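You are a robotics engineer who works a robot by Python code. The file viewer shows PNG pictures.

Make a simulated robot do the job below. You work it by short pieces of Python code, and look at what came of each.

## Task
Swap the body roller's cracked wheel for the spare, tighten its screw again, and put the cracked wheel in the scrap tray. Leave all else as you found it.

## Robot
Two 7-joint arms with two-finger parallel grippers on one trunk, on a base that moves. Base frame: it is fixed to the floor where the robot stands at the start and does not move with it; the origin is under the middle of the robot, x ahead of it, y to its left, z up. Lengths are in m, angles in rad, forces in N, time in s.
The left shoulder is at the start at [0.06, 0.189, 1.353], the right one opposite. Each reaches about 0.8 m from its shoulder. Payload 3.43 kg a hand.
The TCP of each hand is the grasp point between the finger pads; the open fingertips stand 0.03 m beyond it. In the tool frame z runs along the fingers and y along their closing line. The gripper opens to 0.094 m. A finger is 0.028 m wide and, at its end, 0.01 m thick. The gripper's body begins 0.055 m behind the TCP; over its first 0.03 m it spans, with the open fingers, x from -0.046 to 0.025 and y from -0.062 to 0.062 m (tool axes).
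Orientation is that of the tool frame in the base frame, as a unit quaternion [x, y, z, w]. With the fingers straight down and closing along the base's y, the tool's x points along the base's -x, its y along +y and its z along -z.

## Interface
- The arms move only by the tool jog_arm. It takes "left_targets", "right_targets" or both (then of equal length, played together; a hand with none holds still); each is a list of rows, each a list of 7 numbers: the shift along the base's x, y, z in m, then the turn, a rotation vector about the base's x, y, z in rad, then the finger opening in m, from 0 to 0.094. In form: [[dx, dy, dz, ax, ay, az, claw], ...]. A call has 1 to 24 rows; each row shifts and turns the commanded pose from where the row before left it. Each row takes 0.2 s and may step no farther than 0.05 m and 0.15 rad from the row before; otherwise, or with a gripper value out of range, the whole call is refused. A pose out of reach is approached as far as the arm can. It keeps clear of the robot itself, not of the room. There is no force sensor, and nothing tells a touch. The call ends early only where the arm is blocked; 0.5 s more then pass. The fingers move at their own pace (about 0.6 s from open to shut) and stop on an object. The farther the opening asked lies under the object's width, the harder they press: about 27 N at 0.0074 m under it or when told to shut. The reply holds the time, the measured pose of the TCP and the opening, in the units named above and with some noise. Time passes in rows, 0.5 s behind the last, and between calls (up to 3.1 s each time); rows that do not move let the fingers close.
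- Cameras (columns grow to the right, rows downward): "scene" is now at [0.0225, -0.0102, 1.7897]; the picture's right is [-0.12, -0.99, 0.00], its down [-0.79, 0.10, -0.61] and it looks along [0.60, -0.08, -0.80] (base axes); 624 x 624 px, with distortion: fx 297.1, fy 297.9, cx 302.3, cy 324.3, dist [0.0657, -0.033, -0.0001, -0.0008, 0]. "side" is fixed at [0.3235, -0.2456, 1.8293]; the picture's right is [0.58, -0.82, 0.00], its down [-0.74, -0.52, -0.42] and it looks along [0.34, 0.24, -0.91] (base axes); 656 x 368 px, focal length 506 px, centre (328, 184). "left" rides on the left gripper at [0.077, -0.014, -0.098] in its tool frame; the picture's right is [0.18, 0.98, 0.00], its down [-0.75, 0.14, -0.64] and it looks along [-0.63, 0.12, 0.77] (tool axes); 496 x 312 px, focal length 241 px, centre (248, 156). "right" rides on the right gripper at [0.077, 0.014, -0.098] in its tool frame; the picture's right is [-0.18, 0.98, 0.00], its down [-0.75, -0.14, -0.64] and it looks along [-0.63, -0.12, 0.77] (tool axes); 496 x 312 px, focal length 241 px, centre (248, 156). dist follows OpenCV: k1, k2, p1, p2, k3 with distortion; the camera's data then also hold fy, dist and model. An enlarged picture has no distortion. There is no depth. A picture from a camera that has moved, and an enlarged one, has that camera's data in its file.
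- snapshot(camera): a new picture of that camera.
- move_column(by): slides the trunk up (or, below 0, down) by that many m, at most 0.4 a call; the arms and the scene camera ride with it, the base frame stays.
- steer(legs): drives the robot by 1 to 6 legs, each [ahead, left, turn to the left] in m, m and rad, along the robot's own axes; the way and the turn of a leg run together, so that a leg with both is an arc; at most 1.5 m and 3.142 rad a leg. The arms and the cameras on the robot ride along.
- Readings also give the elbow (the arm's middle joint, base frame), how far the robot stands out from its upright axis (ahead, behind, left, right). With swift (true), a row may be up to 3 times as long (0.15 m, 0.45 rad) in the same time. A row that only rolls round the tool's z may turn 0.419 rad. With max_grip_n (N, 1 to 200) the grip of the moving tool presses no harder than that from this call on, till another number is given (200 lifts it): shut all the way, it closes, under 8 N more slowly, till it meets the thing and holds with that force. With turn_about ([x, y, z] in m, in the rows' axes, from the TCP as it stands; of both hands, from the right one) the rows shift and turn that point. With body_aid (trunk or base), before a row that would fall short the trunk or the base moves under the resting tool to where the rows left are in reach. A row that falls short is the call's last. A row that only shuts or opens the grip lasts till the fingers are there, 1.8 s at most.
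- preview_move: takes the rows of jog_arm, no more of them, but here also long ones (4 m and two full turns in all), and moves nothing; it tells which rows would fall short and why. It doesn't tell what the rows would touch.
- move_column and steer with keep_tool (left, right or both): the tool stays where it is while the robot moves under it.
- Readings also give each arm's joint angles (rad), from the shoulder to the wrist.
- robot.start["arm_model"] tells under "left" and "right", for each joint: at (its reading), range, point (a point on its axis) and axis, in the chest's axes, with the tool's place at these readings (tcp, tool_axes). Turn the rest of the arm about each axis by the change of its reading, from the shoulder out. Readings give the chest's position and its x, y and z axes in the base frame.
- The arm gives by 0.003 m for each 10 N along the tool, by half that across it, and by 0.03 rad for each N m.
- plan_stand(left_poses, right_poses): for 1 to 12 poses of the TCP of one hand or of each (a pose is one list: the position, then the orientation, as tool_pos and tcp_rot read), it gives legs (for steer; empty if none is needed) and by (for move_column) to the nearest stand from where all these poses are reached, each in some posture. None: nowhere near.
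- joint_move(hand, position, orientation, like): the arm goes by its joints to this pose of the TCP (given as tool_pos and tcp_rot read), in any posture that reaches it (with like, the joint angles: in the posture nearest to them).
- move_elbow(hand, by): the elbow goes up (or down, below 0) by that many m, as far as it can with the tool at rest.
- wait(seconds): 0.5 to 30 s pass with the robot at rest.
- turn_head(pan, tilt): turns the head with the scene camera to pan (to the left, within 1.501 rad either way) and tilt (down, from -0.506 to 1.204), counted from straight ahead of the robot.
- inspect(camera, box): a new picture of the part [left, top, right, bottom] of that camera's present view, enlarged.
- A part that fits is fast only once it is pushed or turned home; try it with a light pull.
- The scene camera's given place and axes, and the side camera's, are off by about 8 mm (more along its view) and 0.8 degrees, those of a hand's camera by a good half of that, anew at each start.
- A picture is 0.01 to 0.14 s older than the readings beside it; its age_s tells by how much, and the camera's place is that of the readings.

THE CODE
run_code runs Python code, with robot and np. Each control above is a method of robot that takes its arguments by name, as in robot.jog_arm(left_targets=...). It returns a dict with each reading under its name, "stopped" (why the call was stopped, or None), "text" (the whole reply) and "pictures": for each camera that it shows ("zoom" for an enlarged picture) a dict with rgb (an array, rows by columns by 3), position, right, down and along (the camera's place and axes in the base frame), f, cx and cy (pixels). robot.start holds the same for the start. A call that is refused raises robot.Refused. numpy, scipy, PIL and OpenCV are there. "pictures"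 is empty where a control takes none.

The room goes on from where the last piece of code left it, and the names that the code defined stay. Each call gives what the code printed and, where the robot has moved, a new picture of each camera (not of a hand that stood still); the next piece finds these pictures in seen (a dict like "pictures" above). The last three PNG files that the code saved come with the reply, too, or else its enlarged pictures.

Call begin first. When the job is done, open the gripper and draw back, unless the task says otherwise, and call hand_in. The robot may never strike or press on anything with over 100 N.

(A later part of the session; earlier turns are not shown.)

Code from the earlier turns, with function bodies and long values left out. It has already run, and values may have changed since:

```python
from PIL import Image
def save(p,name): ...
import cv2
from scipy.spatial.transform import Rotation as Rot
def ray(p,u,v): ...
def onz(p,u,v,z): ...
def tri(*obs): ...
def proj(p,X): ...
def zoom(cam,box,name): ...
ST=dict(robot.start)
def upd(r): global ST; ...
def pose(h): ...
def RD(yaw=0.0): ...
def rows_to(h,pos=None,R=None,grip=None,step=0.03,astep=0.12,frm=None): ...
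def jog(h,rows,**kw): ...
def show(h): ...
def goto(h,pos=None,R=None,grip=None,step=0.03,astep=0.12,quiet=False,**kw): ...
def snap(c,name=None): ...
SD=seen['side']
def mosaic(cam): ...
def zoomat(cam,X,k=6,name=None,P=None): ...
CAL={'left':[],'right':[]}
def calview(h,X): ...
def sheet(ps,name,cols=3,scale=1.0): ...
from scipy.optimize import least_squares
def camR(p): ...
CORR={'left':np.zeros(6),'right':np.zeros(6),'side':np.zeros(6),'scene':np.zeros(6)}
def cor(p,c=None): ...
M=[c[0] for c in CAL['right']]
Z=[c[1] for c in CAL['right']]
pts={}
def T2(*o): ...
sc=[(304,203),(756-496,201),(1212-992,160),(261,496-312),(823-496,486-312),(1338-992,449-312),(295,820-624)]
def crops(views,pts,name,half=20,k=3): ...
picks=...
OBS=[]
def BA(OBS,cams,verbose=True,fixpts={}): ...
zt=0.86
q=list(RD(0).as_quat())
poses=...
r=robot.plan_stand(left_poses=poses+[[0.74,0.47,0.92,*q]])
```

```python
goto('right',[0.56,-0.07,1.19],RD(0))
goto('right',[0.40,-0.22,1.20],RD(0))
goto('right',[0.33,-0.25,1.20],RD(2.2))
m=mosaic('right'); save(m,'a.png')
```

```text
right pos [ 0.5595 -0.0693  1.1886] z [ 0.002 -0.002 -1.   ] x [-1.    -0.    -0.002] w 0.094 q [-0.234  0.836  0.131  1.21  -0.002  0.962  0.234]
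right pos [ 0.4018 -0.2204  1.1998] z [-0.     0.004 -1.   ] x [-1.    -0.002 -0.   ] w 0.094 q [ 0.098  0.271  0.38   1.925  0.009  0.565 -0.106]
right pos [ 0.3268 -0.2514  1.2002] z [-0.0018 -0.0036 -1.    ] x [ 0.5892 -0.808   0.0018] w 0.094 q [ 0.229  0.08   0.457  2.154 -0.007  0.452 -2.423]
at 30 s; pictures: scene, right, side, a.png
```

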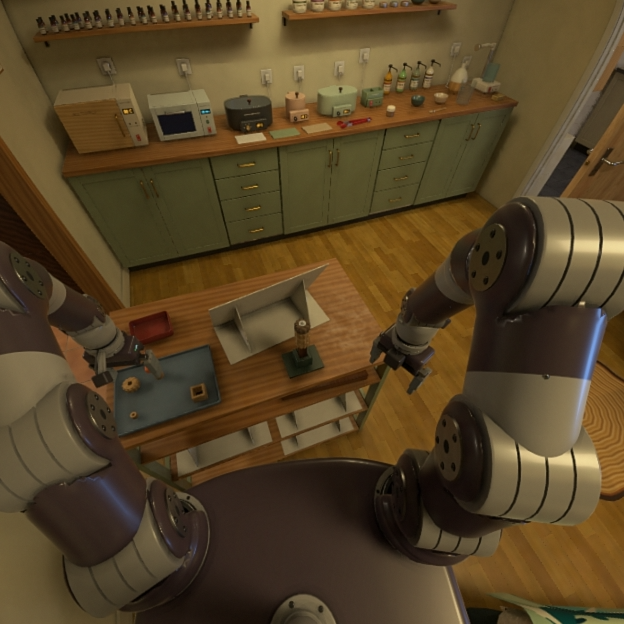

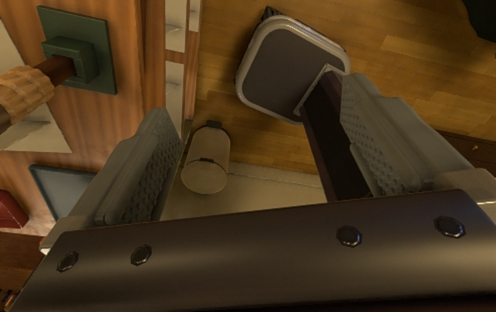

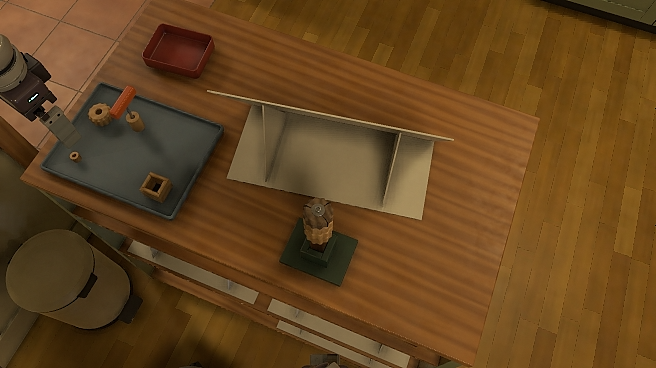

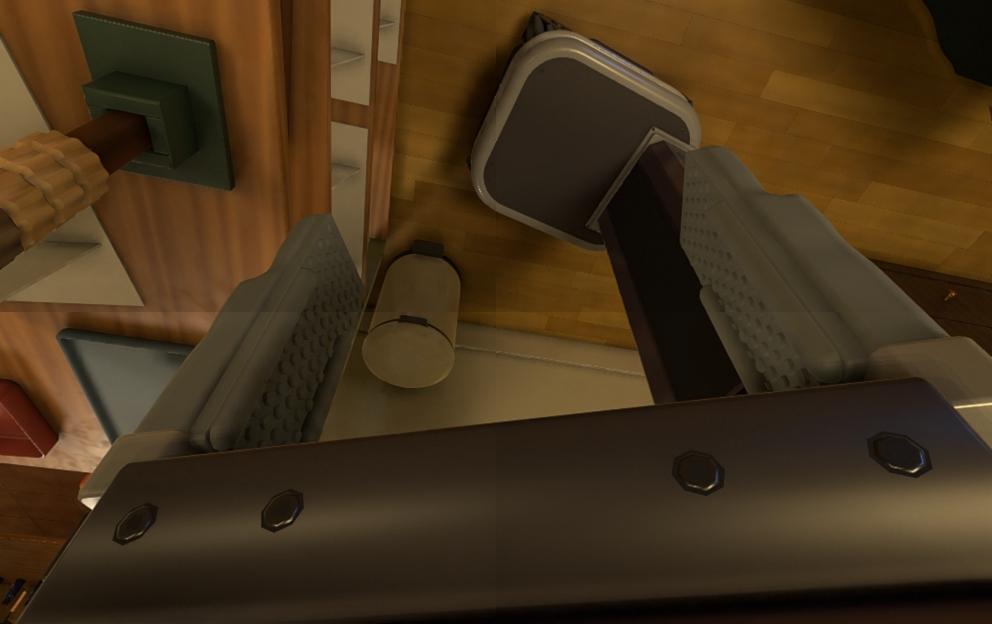

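```python
for z in (0.2,0.28):
    print(z,[np.round(onz(m,u,v,z)[:2],3) for u,v in [(520,48),(470,170),(490,208),(590,248),(565,30),(695,110)]])
print('shelf',onz(m,388,200,0.2),onz(m,402,20,0.2),'bin',onz(m,430,243,0.02))
AM=robot.start['arm_model']
def fk(h,q):
    a=AM[h]; R=np.eye(3); t=np.zeros(3)
    for i in range(7):
        ax=np.array(a['axis'][i]); ax=ax/np.linalg.norm(ax); pt=np.array(a['point'][i])
        Ri=Rot.from_rotvec(ax*(q[i]-a['at'][i])).as_matrix(); ti=pt-Ri@pt
        t=R@ti+t; R=R@Ri
    U,_,Vt=np.linalg.svd(np.array(a['tool_axes']).T)
    return R@np.array(a['tcp'])+t, R@(U@Vt)
def ik(h,p,R,base=(0,0,0),cz=1.353,q0=None):
    Rb=Rot.from_rotvec([0,0,base[2]]); pc=Rb.inv().apply(np.array(p)-[base[0]+0.002,base[1],cz]); Rc=(Rb.inv()*R).as_matrix()
    lo,hi=np.array(AM[h]['range']).T
    q0=np.clip(np.array(AM[h]['at']) if q0 is None else np.array(q0),lo+1e-3,hi-1e-3)
    def f(q):
        x,M_=fk(h,q); return np.r_[(x-pc)*10,Rot.from_matrix(M_@Rc.T).as_rotvec(),0.002*(q-q0)]
    s=least_squares(f,q0,bounds=(lo,hi)); return np.round(s.x,2),round(float(np.linalg.norm(s.fun[:6])),3)
for base in [(0.10,-0.03,0),(0.11,0,-0.15)]:
  for cz in (1.353,1.40):
    print(base,cz)
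    for p in [[0.565,-0.067,1.24],[0.565,-0.067,1.17],[0.565,-0.067,1.08],[0.56,0.43,0.96],[0.526,0.502,0.9],[0.424,0.468,0.92],[0.55,0.35,0.89]]:
        print('  ',p,*ik('left',p,RD(0),base,cz))
```

```text
0.2 [array([ 0.222, -0.15 ]), array([0.211, 0.131]), array([0.126, 0.201]), array([-0.164,  0.194]), array([ 0.156, -0.217]), array([-0.181, -0.206])]
0.28 [array([ 0.232, -0.162]), array([0.222, 0.098]), array([0.143, 0.163]), array([-0.126,  0.156]), array([ 0.171, -0.224]), array([-0.141, -0.215])]
shelf [0.3636 0.2893 0.2   ] [ 0.4542 -0.0944  0.2   ] bin [0.2043 0.4733 0.02  ]
(0.1, -0.03, 0) 1.353
   [0.565, -0.067, 1.24] [-0.51  0.65  0.07  1.5   0.    0.93  0.51] 0.0
   [0.565, -0.067, 1.17] [-0.51  0.75  0.12  1.51  0.    0.76  0.51] 0.0
   [0.565, -0.067, 1.08] [-0.51  0.93  0.17  1.45  0.    0.59  0.51] 0.0
   [0.56, 0.43, 0.96] [ 0.6   1.31  0.13  1.17 -0.    0.53 -0.6 ] 0.0
   [0.526, 0.502, 0.9] [ 0.75  1.61  0.02  0.89 -0.    0.62 -0.75] 0.0
   [0.424, 0.468, 0.92] [ 0.87  1.23  0.29  1.39 -0.    0.23 -0.86] 0.0
   [0.55, 0.35, 0.89] [ 0.46  1.4   0.2   1.21 -0.    0.33 -0.45] 0.0
(0.1, -0.03, 0) 1.4
   [0.565, -0.067, 1.24] [-0.51  0.71  0.11  1.51  0.    0.82  0.51] 0.0
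   [0.565, -0.067, 1.17] [-0.51  0.83  0.15  1.49  0.    0.67  0.51] 0.0
   [0.565, -0.067, 1.08] [-0.51  1.04  0.18  1.39  0.    0.52  0.51] 0.0
   [0.56, 0.43, 0.96] [ 0.6   1.48  0.09  1.04 -0.    0.53 -0.6 ] 0.0
   [0.526, 0.502, 0.9] [ 0.75  1.85 -0.07  0.66 -0.    0.7  -0.75] 0.0
   [0.424, 0.468, 0.92] [ 0.87  1.4   0.26  1.26 -0.    0.23 -0.86] 0.0
   [0.55, 0.35, 0.89] [ 0.46  1.59  0.15  1.06 -0.    0.35 -0.45] 0.0
(0.11, 0, -0.15) 1.353
   [0.565, -0.067, 1.24] [-0.44  0.57  0.09  1.6   0.    0.88  0.59] 0.0
   [0.565, -0.067, 1.17] [-0.44  0.68  0.15  1.61  0.    0.7   0.59] 0.0
   [0.565, -0.067, 1.08] [-0.44  0.86  0.21  1.55  0.    0.52  0.59] 0.0
   [0.56, 0.43, 0.96] [ 0.76  1.19  0.23  1.35 -0.    0.38 -0.61] 0.0
   [0.526, 0.502, 0.9] [ 0.93  1.45  0.14  1.12 -0.    0.43 -0.78] 0.0
   [0.424, 0.468, 0.92] [ 1.06  1.16  0.37  1.52 -0.01  0.1  -0.9 ] 0.0
   [0.55, 0.35, 0.89] [ 0.6   1.3   0.3   1.36 -0.    0.18 -0.45] 0.0
(0.11, 0, -0.15) 1.4
   [0.565, -0.067, 1.24] [-0.44  0.64  0.14  1.61  0.    0.76  0.59] 0.0
   [0.565, -0.067, 1.17] [-0.44  0.77  0.19  1.58  0.    0.6   0.59] 0.0
   [0.565, -0.067, 1.08] [-0.44  0.98  0.23  1.48  0.    0.45  0.59] 0.0
   [0.56, 0.43, 0.96] [ 0.76  1.34  0.2   1.24 -0.    0.36 -0.61] 0.0
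   [0.526, 0.502, 0.9] [ 0.93  1.64  0.09  0.96 -0.    0.46 -0.78] 0.0
   [0.424, 0.468, 0.92] [ 1.06  1.32  0.33  1.4  -0.01  0.09 -0.9 ] 0.0
   [0.55, 0.35, 0.89] [ 0.6   1.48  0.26  1.22 -0.    0.18 -0.45] 0.0
at 30 s; pictures: none, as the robot has not moved
```

```python
goto('right',[0.31,-0.25,1.22],RD(0))
goto('left',[0.33,0.38,1.18],RD(0))
r=upd(robot.steer(legs=[[0.105,0,0],[0,0,-0.12]])); print(r['text'])
```

```text
right pos [ 0.31   -0.2488  1.2207] z [ 0.004 -0.002 -1.   ] x [-1.    -0.    -0.004] w 0.094 q [ 0.239 -0.017  0.443  2.213  0.003  0.497 -0.241]
left pos [0.3301 0.379  1.1782] z [ 0.004 -0.002 -1.   ] x [-1.     0.002 -0.004] w 0.094 q [ 0.616  0.339  0.318  2.023  0.007  0.459 -0.623]
time_s: 38.1
left_tool_pos: [0.4808, 0.336, 1.178]
left_tcp_rot: [0.061, 0.998, -0.001, 0.001]
left_gripper_width: 0.094
left_joint angles: [0.614, 0.34, 0.318, 2.021, 0.005, 0.459, -0.62]
left_elbow: [0.3426, 0.2637, 1.6114]
right_tool_pos: [0.3833, -0.2858, 1.2197]
right_tcp_rot: [0.059, 0.998, 0.001, 0.0]
right_gripper_width: 0.094
right_joint angles: [0.239, -0.014, 0.443, 2.21, 0.003, 0.497, -0.244]
right_elbow: [0.2322, -0.2273, 1.6491]
trunk travel left (down, up): [-0.929, 0.061]
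robot x, y, heading: [0.1054, -0.001, -0.123]
stands out: [0.386, 0.249, 0.441, 0.311]
chest position: [0.1074, 0.0007, 1.3557]
chest axes: [[0.9925, -0.1225, -0.0018], [0.1225, 0.9925, -0.0002], [0.0018, 0.0, 1.0]]
head pan, tilt: [-0.126, 0.918]
at 38 s; pictures: scene, right, left, side
```

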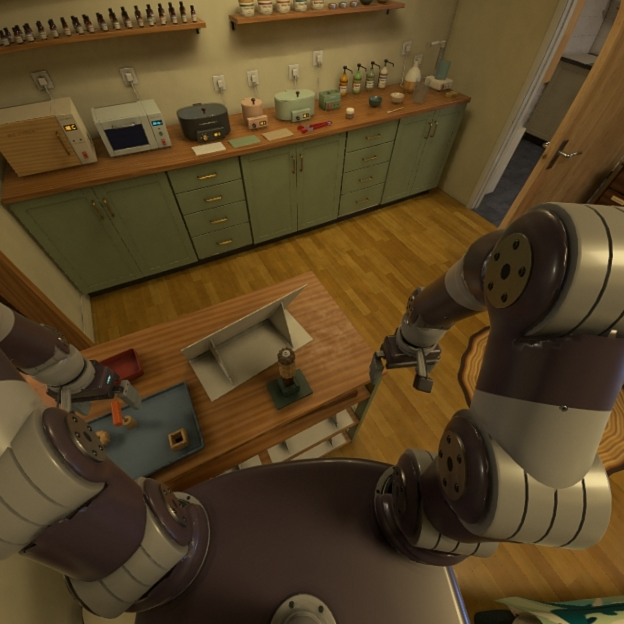

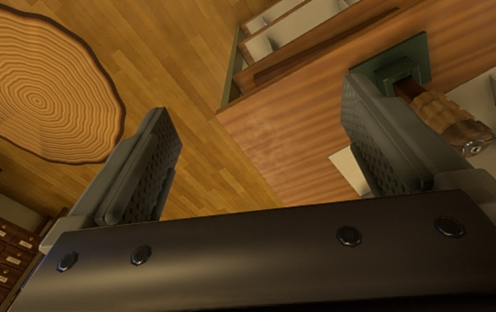

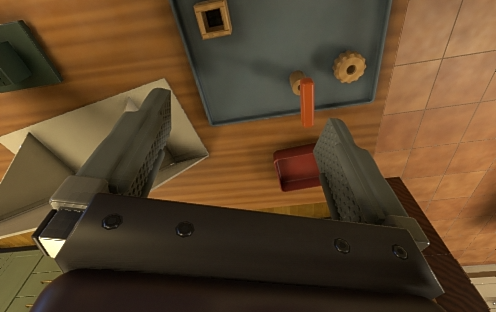

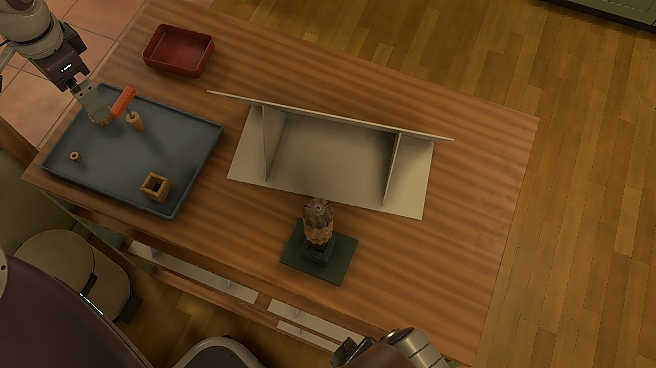

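```python
def RT(yaw=0.,tx=0.,ty=0.):  # fingers down, yawed, then tilted about base x / y
    return Rot.from_rotvec([tx,ty,0])*RD(yaw)
SLV=np.array([0.424,0.468,0.9]); SPR=np.array([0.526,0.502,0.9]); KEY=np.array([0.56,0.43,0.96]); CUP=np.array([0.472,0.289,0.9])
LV=[]
def lview():
    upd(robot.wait(seconds=0.5))
    P=snap('left'); d={'full':P}; P['cam']='left'
    for n,X in dict(slv=SLV,spr=SPR,key=KEY,cup=CUP).items():
        u,v=proj(P,X)
        if 10<u<486 and 5<v<200 and (X-P['position'])@P['along']>0: d[n]=zoomat('left',X,4 if n in('key','cup') else 6,P=P)
    LV.append(d)
for pos,R in [([0.44,0.43,1.06],RT(0)),([0.47,0.42,1.06],RT(1.2)),([0.49,0.47,1.06],RT(-1.3)),([0.44,0.44,1.06],RT(-0.3,0,-0.5)),([0.48,0.42,1.06],RT(0.4,0,0.4)),([0.47,0.41,1.06],RT(0.3,0.45,0))]:
    goto('left',pos,R); print('  err',np.round((pose('left')[0]-pos)*1000,1),np.round((pose('left')[1]*R.inv()).as_rotvec(),4)); lview()
sheet([d['full'] for d in LV],'a.png',3)
blank=np.zeros((312,496,3),'uint8')
sheet([d.get(n,blank) for n in('slv','spr') for d in LV],'b.png',3)
sheet([d.get(n,blank) for n in('key','cup') for d in LV],'c.png',3)
```

```text
left pos [0.4382 0.4295 1.0606] z [ 0.002  0.002 -1.   ] x [-1.     0.    -0.002] w 0.094 q [ 0.908  0.675  0.428  1.808 -0.005  0.229 -0.778]
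  err [-1.8 -0.5  0.6] [ 0.002 -0.002  0.   ]
left pos [0.4704 0.4199 1.0617] z [-0.0038 -0.005  -1.    ] x [-0.364  -0.9314  0.0061] w 0.094 q [0.829 0.707 0.408 1.74  0.01  0.291 0.482]
  err [ 0.4 -0.1  1.7] [-0.005   0.0038 -0.0018]
left pos [0.4878 0.4719 1.0566] z [-0.0004 -0.0072 -1.    ] x [-0.2677  0.9635 -0.0068] w 0.094 q [ 0.897  0.815  0.361  1.539  0.017  0.433 -2.087]
  err [-2.2  1.9 -3.4] [-0.0072  0.0004  0.0002]
left pos [0.4412 0.4394 1.0624] z [ 0.4788  0.003  -0.8779] x [-0.8378  0.3006 -0.4558] w 0.094 q [ 1.152  0.162  1.311  1.361  1.504  0.419 -2.775]
  err [ 1.2 -0.6  2.4] [ 0.0051  0.0008 -0.0032]
left pos [0.457  0.4287 1.06  ] z [ 0.101   0.0827 -0.9914] x [-0.9946 -0.0138 -0.1025] w 0.094 q [ 0.871  0.949 -0.119  2.178  1.246  0.007 -1.976]
  err [-23.    8.7   0. ] [ 0.0237 -0.479  -0.3977]
left pos [0.4714 0.4094 1.0607] z [ 0.0034  0.4361 -0.8999] x [-0.9555 -0.264  -0.1315] w 0.094 q [ 0.583  0.583  0.562  1.869  1.365 -0.41  -1.553]
  err [ 1.4 -0.6  0.7] [ 0.0012 -0.0028 -0.002 ]
at 56 s; pictures: scene, left, side, a.png, b.png, c.png
```

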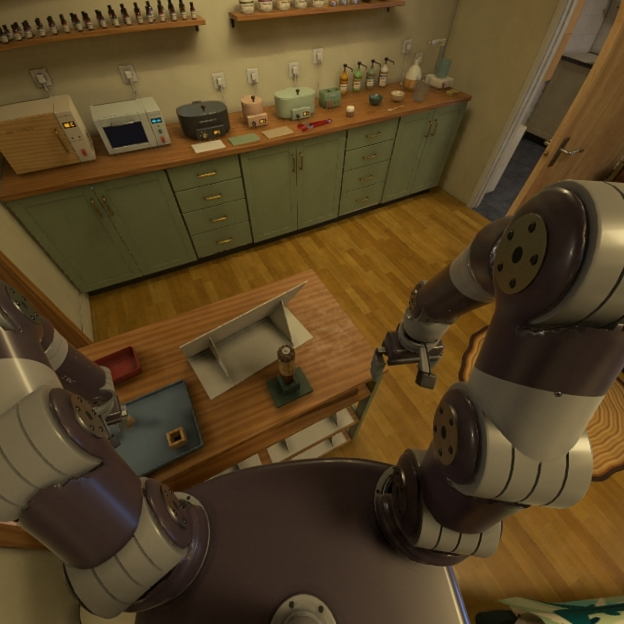

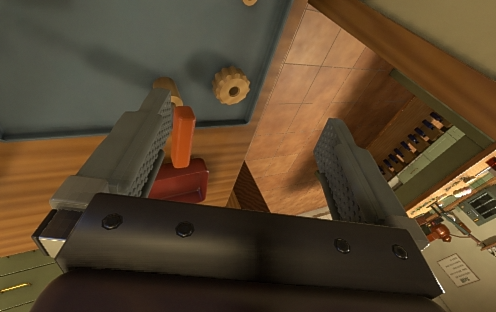

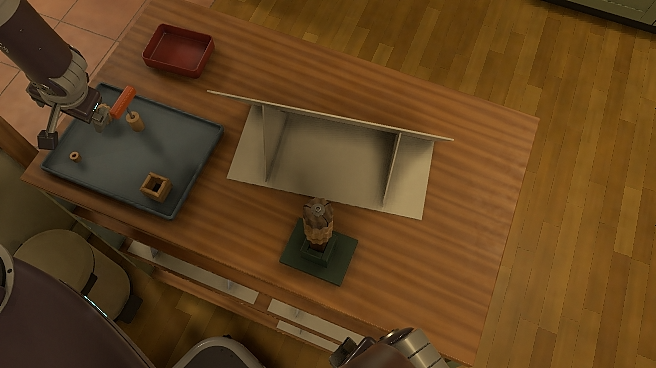

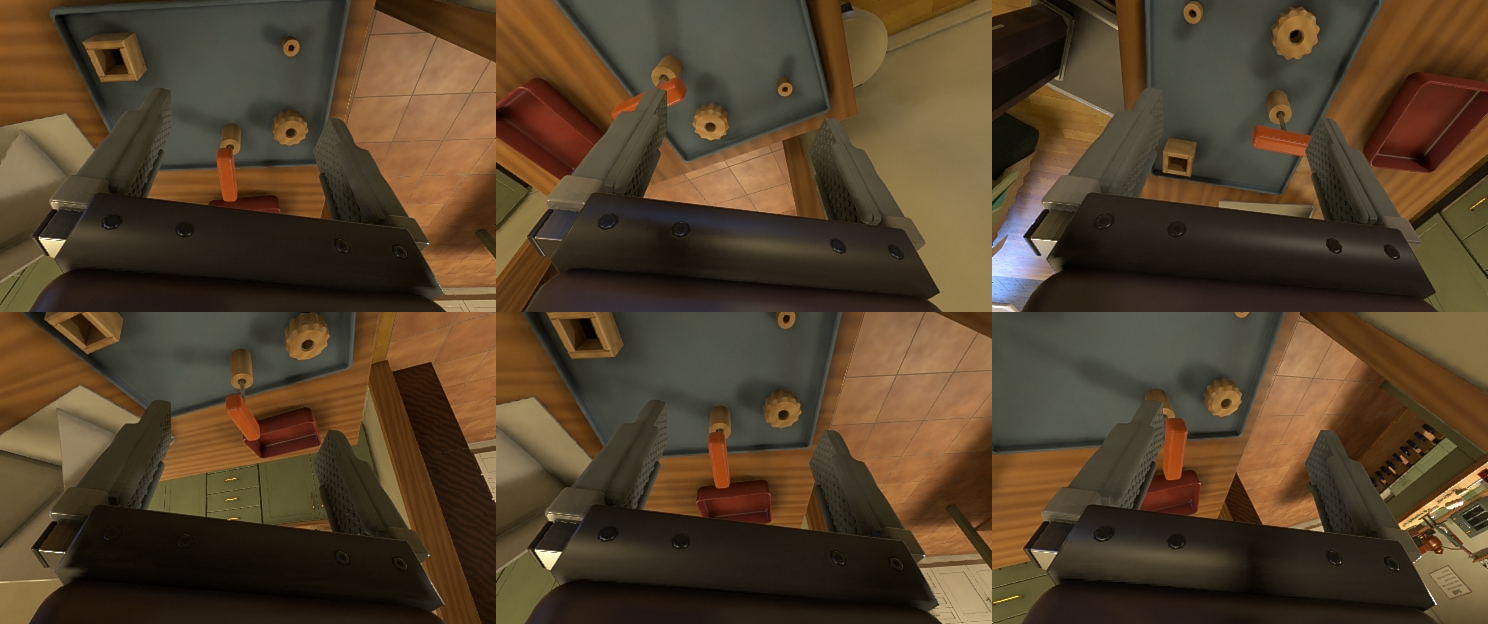

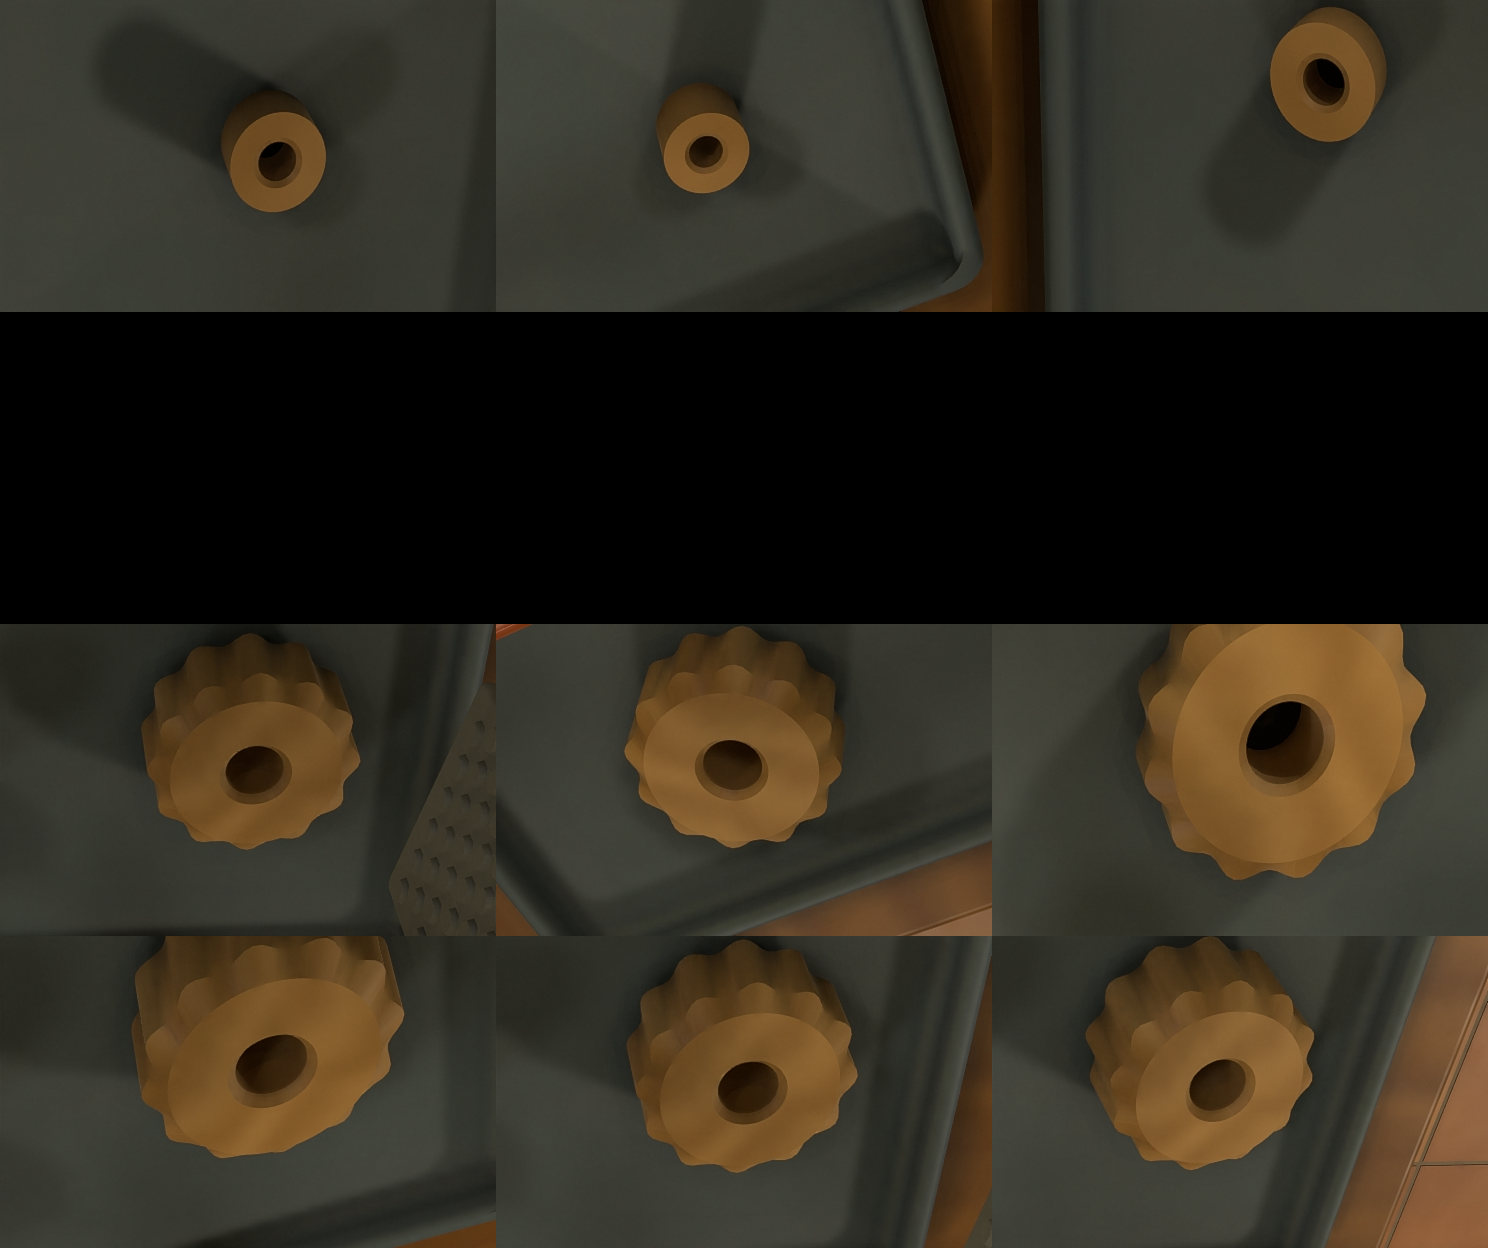

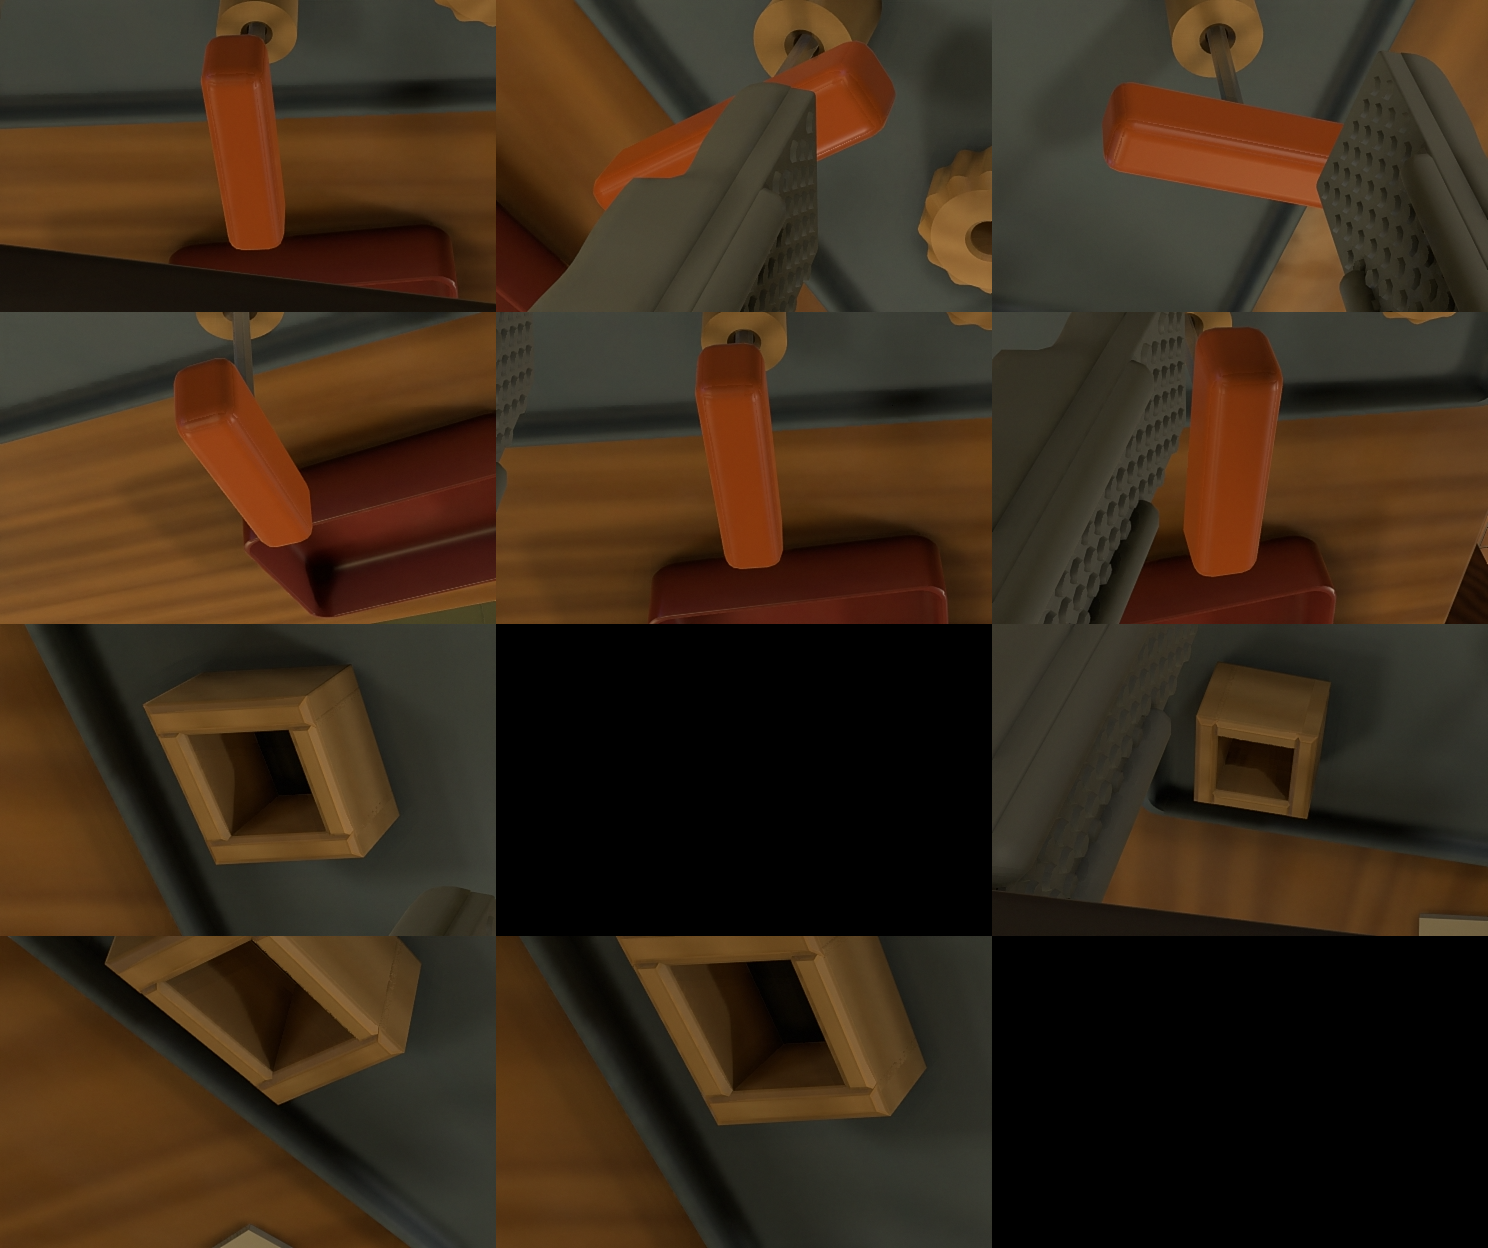

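```python
OL=[]
for i,uv in {0:(278,162),1:(210,152),2:(334,82)}.items(): OL.append(('slv',LV[i]['slv'],np.array(uv,float),2.))
for i,uv in {0:(256,151),1:(235.5,146),2:(295,122),3:(273,135),4:(256.5,156),5:(228,152)}.items(): OL.append(('spr',LV[i]['spr'],np.array(uv,float),2.))
for n,d in dict(cA={0:(144,81),3:(105,28),2:(202,177)},cD={0:(216,240),3:(278,168),4:(222,189),2:(315,195)},cB={0:(299,74),2:(205,92)}).items():
    for i,uv in d.items(): OL.append((n,LV[i]['cup'],np.array(uv,float),1.5))
for i,uv in {1:(305,43),2:(225,38)}.items(): OL.append(('kh',LV[i]['key'],np.array(uv,float),3.))
C,P=BA(OL,['left'])
KNOWN=('time_s','left_','right_','trunk travel','robot x','stands out','chest ','head pan','left joints','right joints')
def upd(r):
    global ST
    ST={**ST,**{k:v for k,v in r.items() if k not in('pictures',)}}
    if r.get('stopped'): print('STOPPED:',r['stopped'])
    ex=[l for l in r['text'].split('\n') if not l.startswith(KNOWN)]
    if ex: print('NOTE:',ex)
    return r
r=upd(robot.joint_move(hand='left',position=[0.47,0.41,1.10],orientation=list(RD(0).as_quat()),like=[0.85,0.7,0.4,1.75,0,0.3,-0.73])); show('left')
```

```text
left [-0.0138 -0.003  -0.0089  0.0012 -0.0049 -0.0022] sd [0.0042 0.0069 0.0045 0.0023 0.0017 0.0024]
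cA [0.4602 0.2609 0.8928] [(-0.5, 0.1), (0.3, 0.0), (-0.3, -0.7)]
cB [0.4509 0.3003 0.8913] [(0.8, -1.0), (0.7, 3.3)]
cD [0.502  0.271  0.8928] [(1.1, 1.0), (1.1, 0.0), (-2.5, -1.5), (-0.0, 0.2)]
kh [0.5643 0.4284 0.8932] [(0.2, -0.1), (0.2, 0.1)]
slv [0.4293 0.4781 0.8715] [(-0.0, -3.6), (-5.2, 2.1), (-0.4, 0.5)]
spr [0.5333 0.5086 0.8844] [(1.0, -1.0), (-2.2, 3.0), (0.9, 5.6), (-0.2, -2.3), (-1.9, -1.7), (5.8, 0.3)]
left pos [0.47   0.4109 1.1001] z [ 0.004  0.002 -1.   ] x [-1.    -0.004 -0.004] w 0.094 q [ 0.808  0.6    0.304  1.883  0.     0.351 -0.682]
at 59 s; pictures: scene, left, side
```

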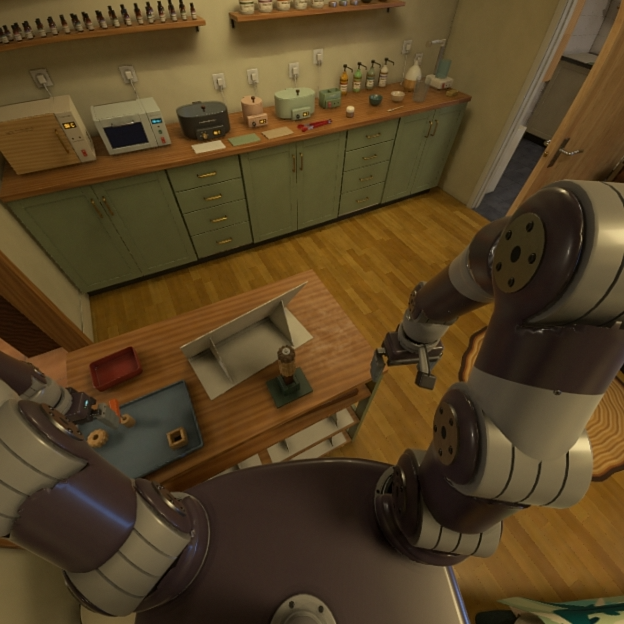

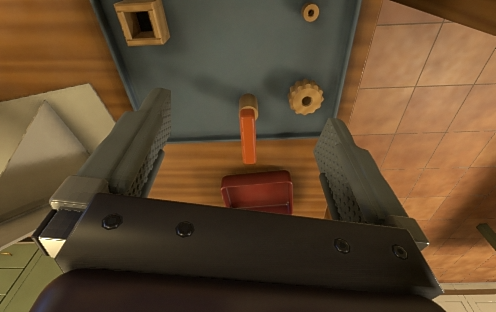

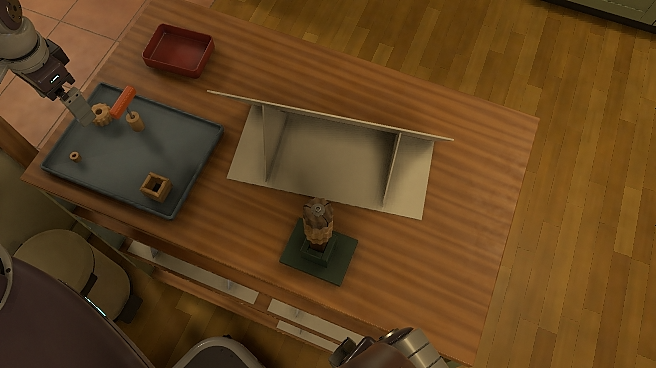

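```python
CORR['left']=C['left'].copy(); PL=dict(P)
def toolpt(h,x): 
    p,R=pose(h); return p+R.apply(x)
FV=[]
for g in (0.094,0.05,0.012):
    jog('left',[[0,0,0,0,0,0,g]]); upd(robot.wait(seconds=0.5)); w=ST['left_gripper_width']; print(w)
    P=snap('left'); P['cam']='left'
    for s in (-1,1):
        z=zoomat('left',toolpt('left',[0,s*w/2,0.022]),4,P=cor(P)); FV.append((z,s,w,pose('left')))
def draw(p,pts,col=(0,255,0),size=7,im=None):
    im=np.ascontiguousarray(np.asarray(p['rgb']).astype('uint8')) if im is None else im
    for X in pts:
        u,v=proj(cor(p),X); cv2.drawMarker(im,(int(round(u)),int(round(v))),col,cv2.MARKER_CROSS,size,1)
    return im
def bright(im,g=0.6): return (255*(np.asarray(im)/255.)**g).astype('uint8')
ims=[]
for z,s,w,(p,R) in FV:
    ims.append(draw(z,[p+R.apply([x,s*w/2,zz]) for x in(-0.014,0,0.014) for zz in (0.03,0.015,0)],im=bright(z['rgb'])))
sheet(ims,'a.png',2,1.5)
```

```text
0.094
0.0496
0.0117
at 62 s; pictures: scene, left, side, a.png
```

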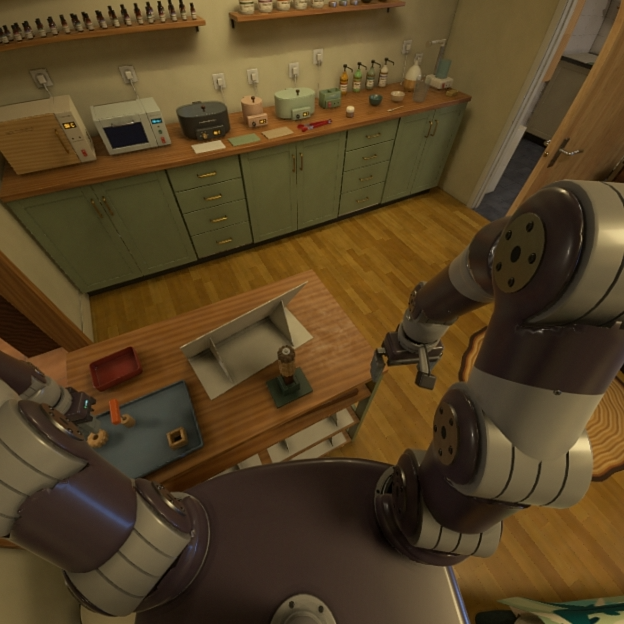

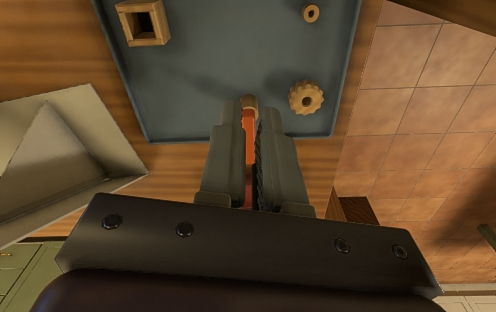

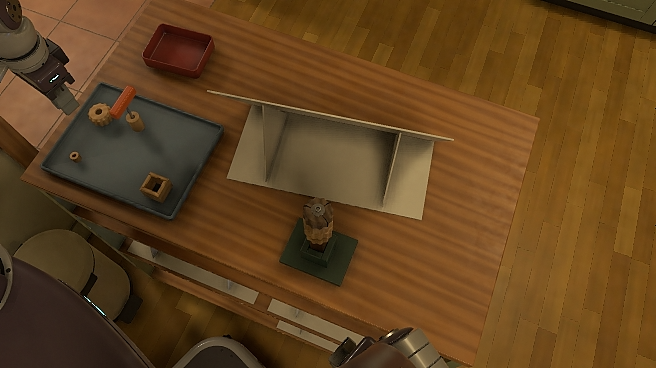

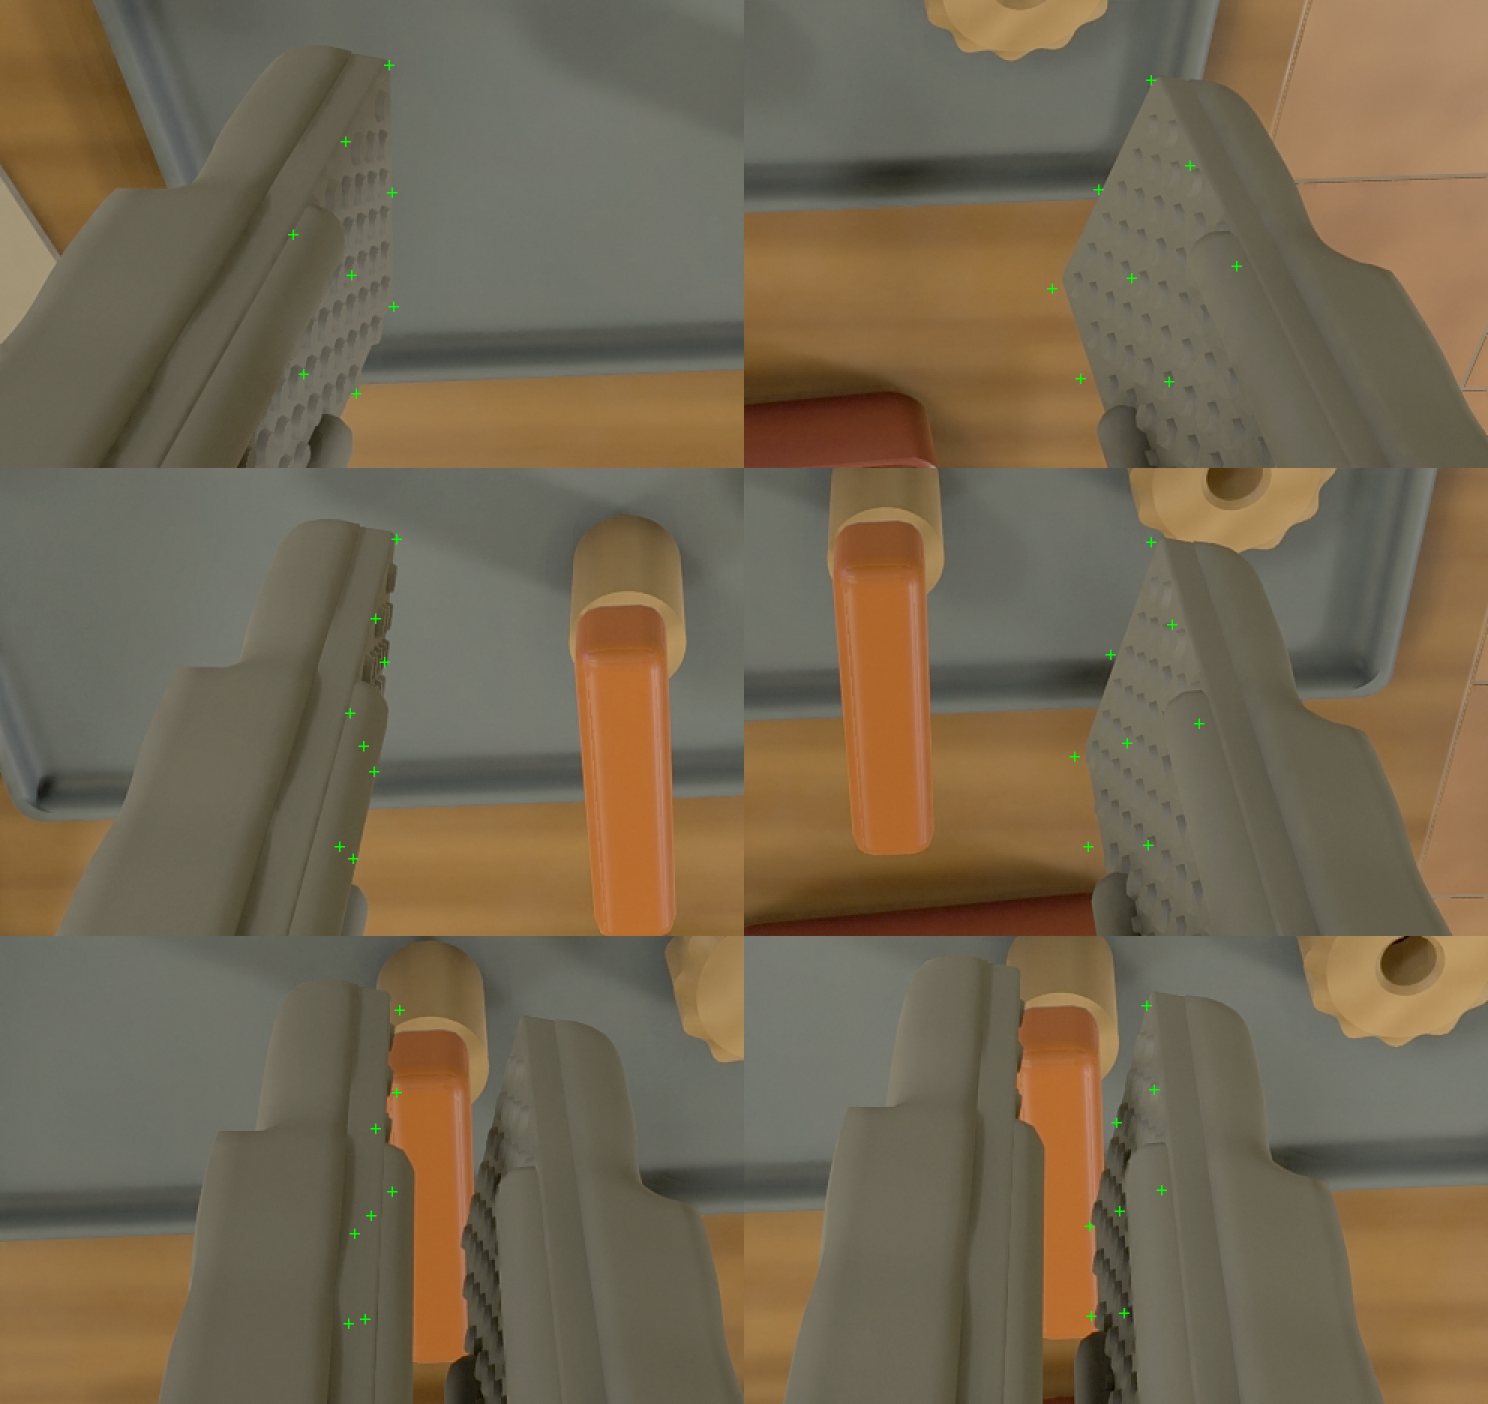

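```python
jog('left',[[0,0,0,0,0,0,0.05]])
BASE=(0.1054,0.0007,-0.1228)
def RH(az,t):
    z=np.array([np.cos(az)*np.cos(t),np.sin(az)*np.cos(t),-np.sin(t)]); x=np.array([np.cos(az)*np.sin(t),np.sin(az)*np.sin(t),np.cos(t)])
    return Rot.from_matrix(np.array([x,np.cross(z,x),z]).T)
SCREW=np.array([0.565,-0.067,1.083])
def obs_pose(az,t,xt=-0.02,zt=0.13,X=None):
    R=RH(az,t); return (SCREW if X is None else X)-R.apply([xt,0,zt]),R
rng=np.random.default_rng(0)
lo,hi=np.array(AM['right']['range']).T
for az in (0.5,0.9,1.3,1.57):
    p,R=obs_pose(az,0.05); sols=set()
    for k in range(12):
        q,e=ik('right',p,R,BASE,1.355,q0=rng.uniform(lo,hi))
        if e<0.003: sols.add(tuple(np.round(q,1)))
    print(az,p,sols)
```

```text
0.5 [ 0.4519 -0.1288  1.1095] {(0.1, 1.1, 0.8, 1.9, -0.8, -2.0, 2.6)}
0.9 [ 0.4849 -0.1679  1.1095] {(0.4, 1.2, 0.4, 1.9, -1.4, -1.6, 2.8), (0.4, 0.9, 0.9, 1.6, -1.4, -1.5, 3.0)}
1.3 [ 0.5305 -0.1911  1.1095] set()
1.57 [ 0.5649 -0.1958  1.1095] {(0.3, 1.2, 0.9, 0.3, -2.0, -1.8, -2.5), (0.3, 1.5, 0.0, 1.2, -2.0, -1.7, -2.7)}
at 63 s; pictures: scene, left, side
```

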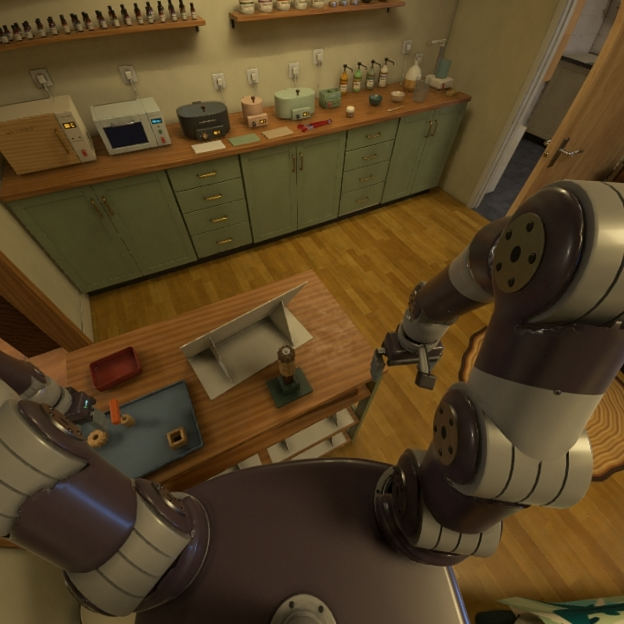

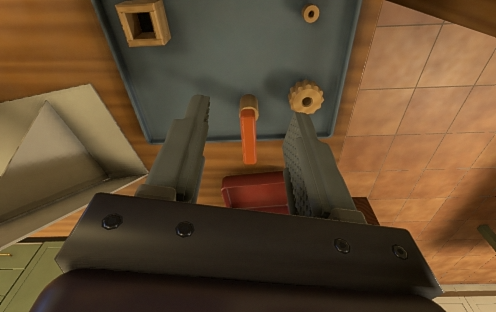

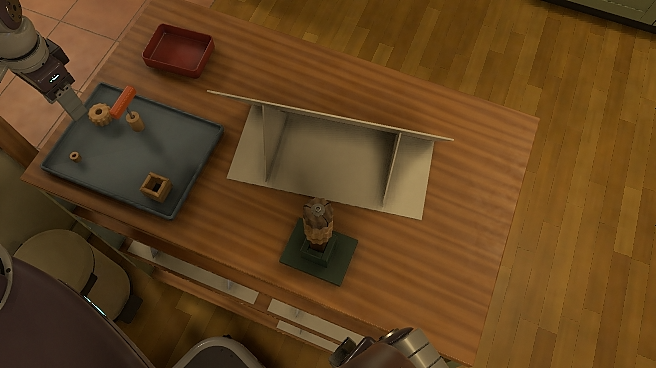

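```python
def obs_pose(az,t,roll,xt=-0.015,zt=0.13,X=None):
    R=RH(az,t)*Rot.from_rotvec([0,0,roll]); return (SCREW if X is None else X)-R.apply([xt,0,zt]),R
for roll,t in ((-1.57,0.35),(1.57,0.35),(-0.8,0.15),(0.8,0.15)):
    q=np.array([0.4,1.1,0.4,1.9,-1.3,-1.3,np.clip(2.6+roll if roll<0 else 2.6+roll-6.28,-2.9,2.9)])
    print('roll',roll)
    for az in (0.3,0.6,0.9,1.2,1.5,1.8):
        p,R=obs_pose(az,t,roll); q2,e=ik('right',p,R,BASE,1.355,q0=q)
        c=p+R.apply([0.077,0.014,-0.098]); d=SCREW-c
        print('  ',az,p,q2,e,'view az/el/d',np.round([np.arctan2(d[1],d[0]),np.arcsin(-d[2]/np.linalg.norm(d)),np.linalg.norm(d)],2))
```

```text
roll -1.57
   0.3 [ 0.4439 -0.0888  1.1276] [-0.51  0.85  0.72  2.28  0.09 -1.93  1.63] 0.0 view az/el/d [-0.11  0.38  0.25]
   0.6 [ 0.4557 -0.1236  1.1276] [ 0.12  0.9   0.55  2.3  -0.78 -1.65  1.13] 0.0 view az/el/d [0.19 0.38 0.25]
   0.9 [ 0.4773 -0.1533  1.1276] [ 0.35  0.9   0.38  2.15 -1.28 -1.29  1.28] 0.0 view az/el/d [0.49 0.38 0.25]
   1.2 [ 0.5068 -0.1754  1.1276] [ 0.38  0.98  0.23  1.9  -1.71 -1.22  1.61] 0.0 view az/el/d [0.79 0.38 0.25]
   1.5 [ 0.5414 -0.1877  1.1276] [ 0.33  1.13  0.11  1.56 -2.04 -1.36  1.89] 0.0 view az/el/d [1.09 0.38 0.25]
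   1.8 [ 0.5781 -0.1893  1.1276] [ 0.24  1.37 -0.02  1.12 -2.25 -1.63  2.11] 0.0 view az/el/d [1.39 0.38 0.25]
roll 1.57
   0.3 [ 0.4528 -0.1174  1.1276] [-0.27  0.89  0.67  2.31 -0.15 -1.94 -1.68] 0.0 view az/el/d [0.7  0.27 0.25]
   0.6 [ 0.4727 -0.1483  1.1276] [ 0.23  0.89  0.5   2.27 -0.87 -1.54 -1.98] 0.0 view az/el/d [1.   0.27 0.25]
   0.9 [ 0.5008 -0.172   1.1276] [ 0.37  0.91  0.33  2.08 -1.33 -1.26 -1.76] 0.0 view az/el/d [1.3  0.27 0.25]
   1.2 [ 0.5347 -0.1863  1.1276] [ 0.37  1.02  0.19  1.8  -1.74 -1.24 -1.43] 0.0 view az/el/d [1.6  0.27 0.25]
   1.5 [ 0.5713 -0.1899  1.1276] [ 0.3   1.2   0.07  1.43 -2.04 -1.4  -1.15] 0.0 view az/el/d [1.9  0.27 0.25]
   1.8 [ 0.6074 -0.1825  1.1276] [ 0.21  1.48 -0.08  0.94 -2.21 -1.69 -0.91] 0.0 view az/el/d [2.2  0.27 0.25]
roll -0.8
   0.3 [ 0.4405 -0.0942  1.1128] [-0.49  0.67  1.28  1.77  0.07 -2.01  2.38] 0.0 view az/el/d [0.04 0.45 0.25]
   0.6 [ 0.4541 -0.1298  1.1128] [ 0.21  1.09  0.6   2.13 -0.96 -1.82  1.8 ] 0.0 view az/el/d [0.34 0.45 0.25]
   0.9 [ 0.4776 -0.1598  1.1128] [ 0.41  1.08  0.41  1.99 -1.4  -1.47  2.01] 0.0 view az/el/d [0.64 0.45 0.25]
   1.2 [ 0.509  -0.1814  1.1128] [ 0.42  1.15  0.25  1.74 -1.74 -1.42  2.34] 0.0 view az/el/d [0.94 0.45 0.25]
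   1.5 [ 0.5453 -0.1929  1.1128] [ 0.36  1.31  0.1   1.39 -2.   -1.56  2.65] 0.0 view az/el/d [1.24 0.45 0.25]
   1.8 [ 0.5834 -0.1931  1.1128] [ 0.26  1.61 -0.08  0.88 -2.14 -1.84  2.95] 0.0 view az/el/d [1.54 0.45 0.25]
roll 0.8
   0.3 [ 0.4469 -0.1148  1.1128] [-0.29  0.68  1.27  1.78 -0.14 -2.01 -2.42] 0.0 view az/el/d [0.64 0.36 0.25]
   0.6 [ 0.4663 -0.1476  1.1128] [ 0.29  1.08  0.56  2.11 -1.02 -1.75 -2.85] 0.0 view az/el/d [0.94 0.36 0.25]
   0.9 [ 0.4945 -0.1732  1.1128] [ 0.43  1.08  0.37  1.95 -1.41 -1.46 -2.6 ] 0.0 view az/el/d [1.24 0.36 0.25]
   1.2 [ 0.529  -0.1892  1.1128] [ 0.41  1.18  0.21  1.68 -1.74 -1.43 -2.27] 0.0 view az/el/d [1.54 0.36 0.25]
   1.5 [ 0.5668 -0.1944  1.1128] [ 0.34  1.36  0.06  1.3  -1.99 -1.58 -1.96] 0.0 view az/el/d [1.84 0.36 0.25]
   1.8 [ 0.6043 -0.1882  1.1128] [ 0.24  1.73 -0.13  0.68 -2.09 -1.9  -1.61] 0.0 view az/el/d [2.14 0.36 0.25]
at 63 s; pictures: none, as the robot has not moved
```

```python
p,R=obs_pose(1.0,0.35,1.57)
p0=np.array([0.43,-0.31,1.2]); q,e=ik('right',p0,R,BASE,1.355,q0=[0.6,0.8,0.4,2.1,-1.3,-1.3,-1.7]); print(q,e)
r=upd(robot.joint_move(hand='right',position=list(map(float,p0)),orientation=list(map(float,R.as_quat())),like=list(map(float,q)))); show('right')
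goto('right',p,R)
upd(robot.wait(seconds=0.5))
CORR['right']=np.array([-0.0005,-0.0051,-0.0097,-0.0023,0.0037,0.0113])*np.array([1,1,1,1,0,0])+np.array([0,0,0,0,-0.0028,0.0034])
e1=zoomat('right',SCREW,6,'a.png'); e2=zoomat('right',SCREW-[0,0,0.08],2,'b.png')
```

```text
[ 0.86  0.74  0.25  2.01 -2.03 -1.29 -1.42] 0.0
right pos [ 0.4308 -0.3103  1.201 ] z [ 0.5062  0.7904 -0.3451] x [ 0.8423 -0.539   0.0009] w 0.094 q [ 0.864  0.649  0.333  1.965 -2.044 -1.302 -1.393]
right pos [ 0.5117 -0.1771  1.1269] z [ 0.5047  0.7911 -0.3455] x [ 0.8429 -0.5381 -0.0007] w 0.094 q [ 0.382  0.826  0.468  1.892 -1.491 -1.223 -1.621]
at 67 s; pictures: scene, right, side, a.png, b.png
```

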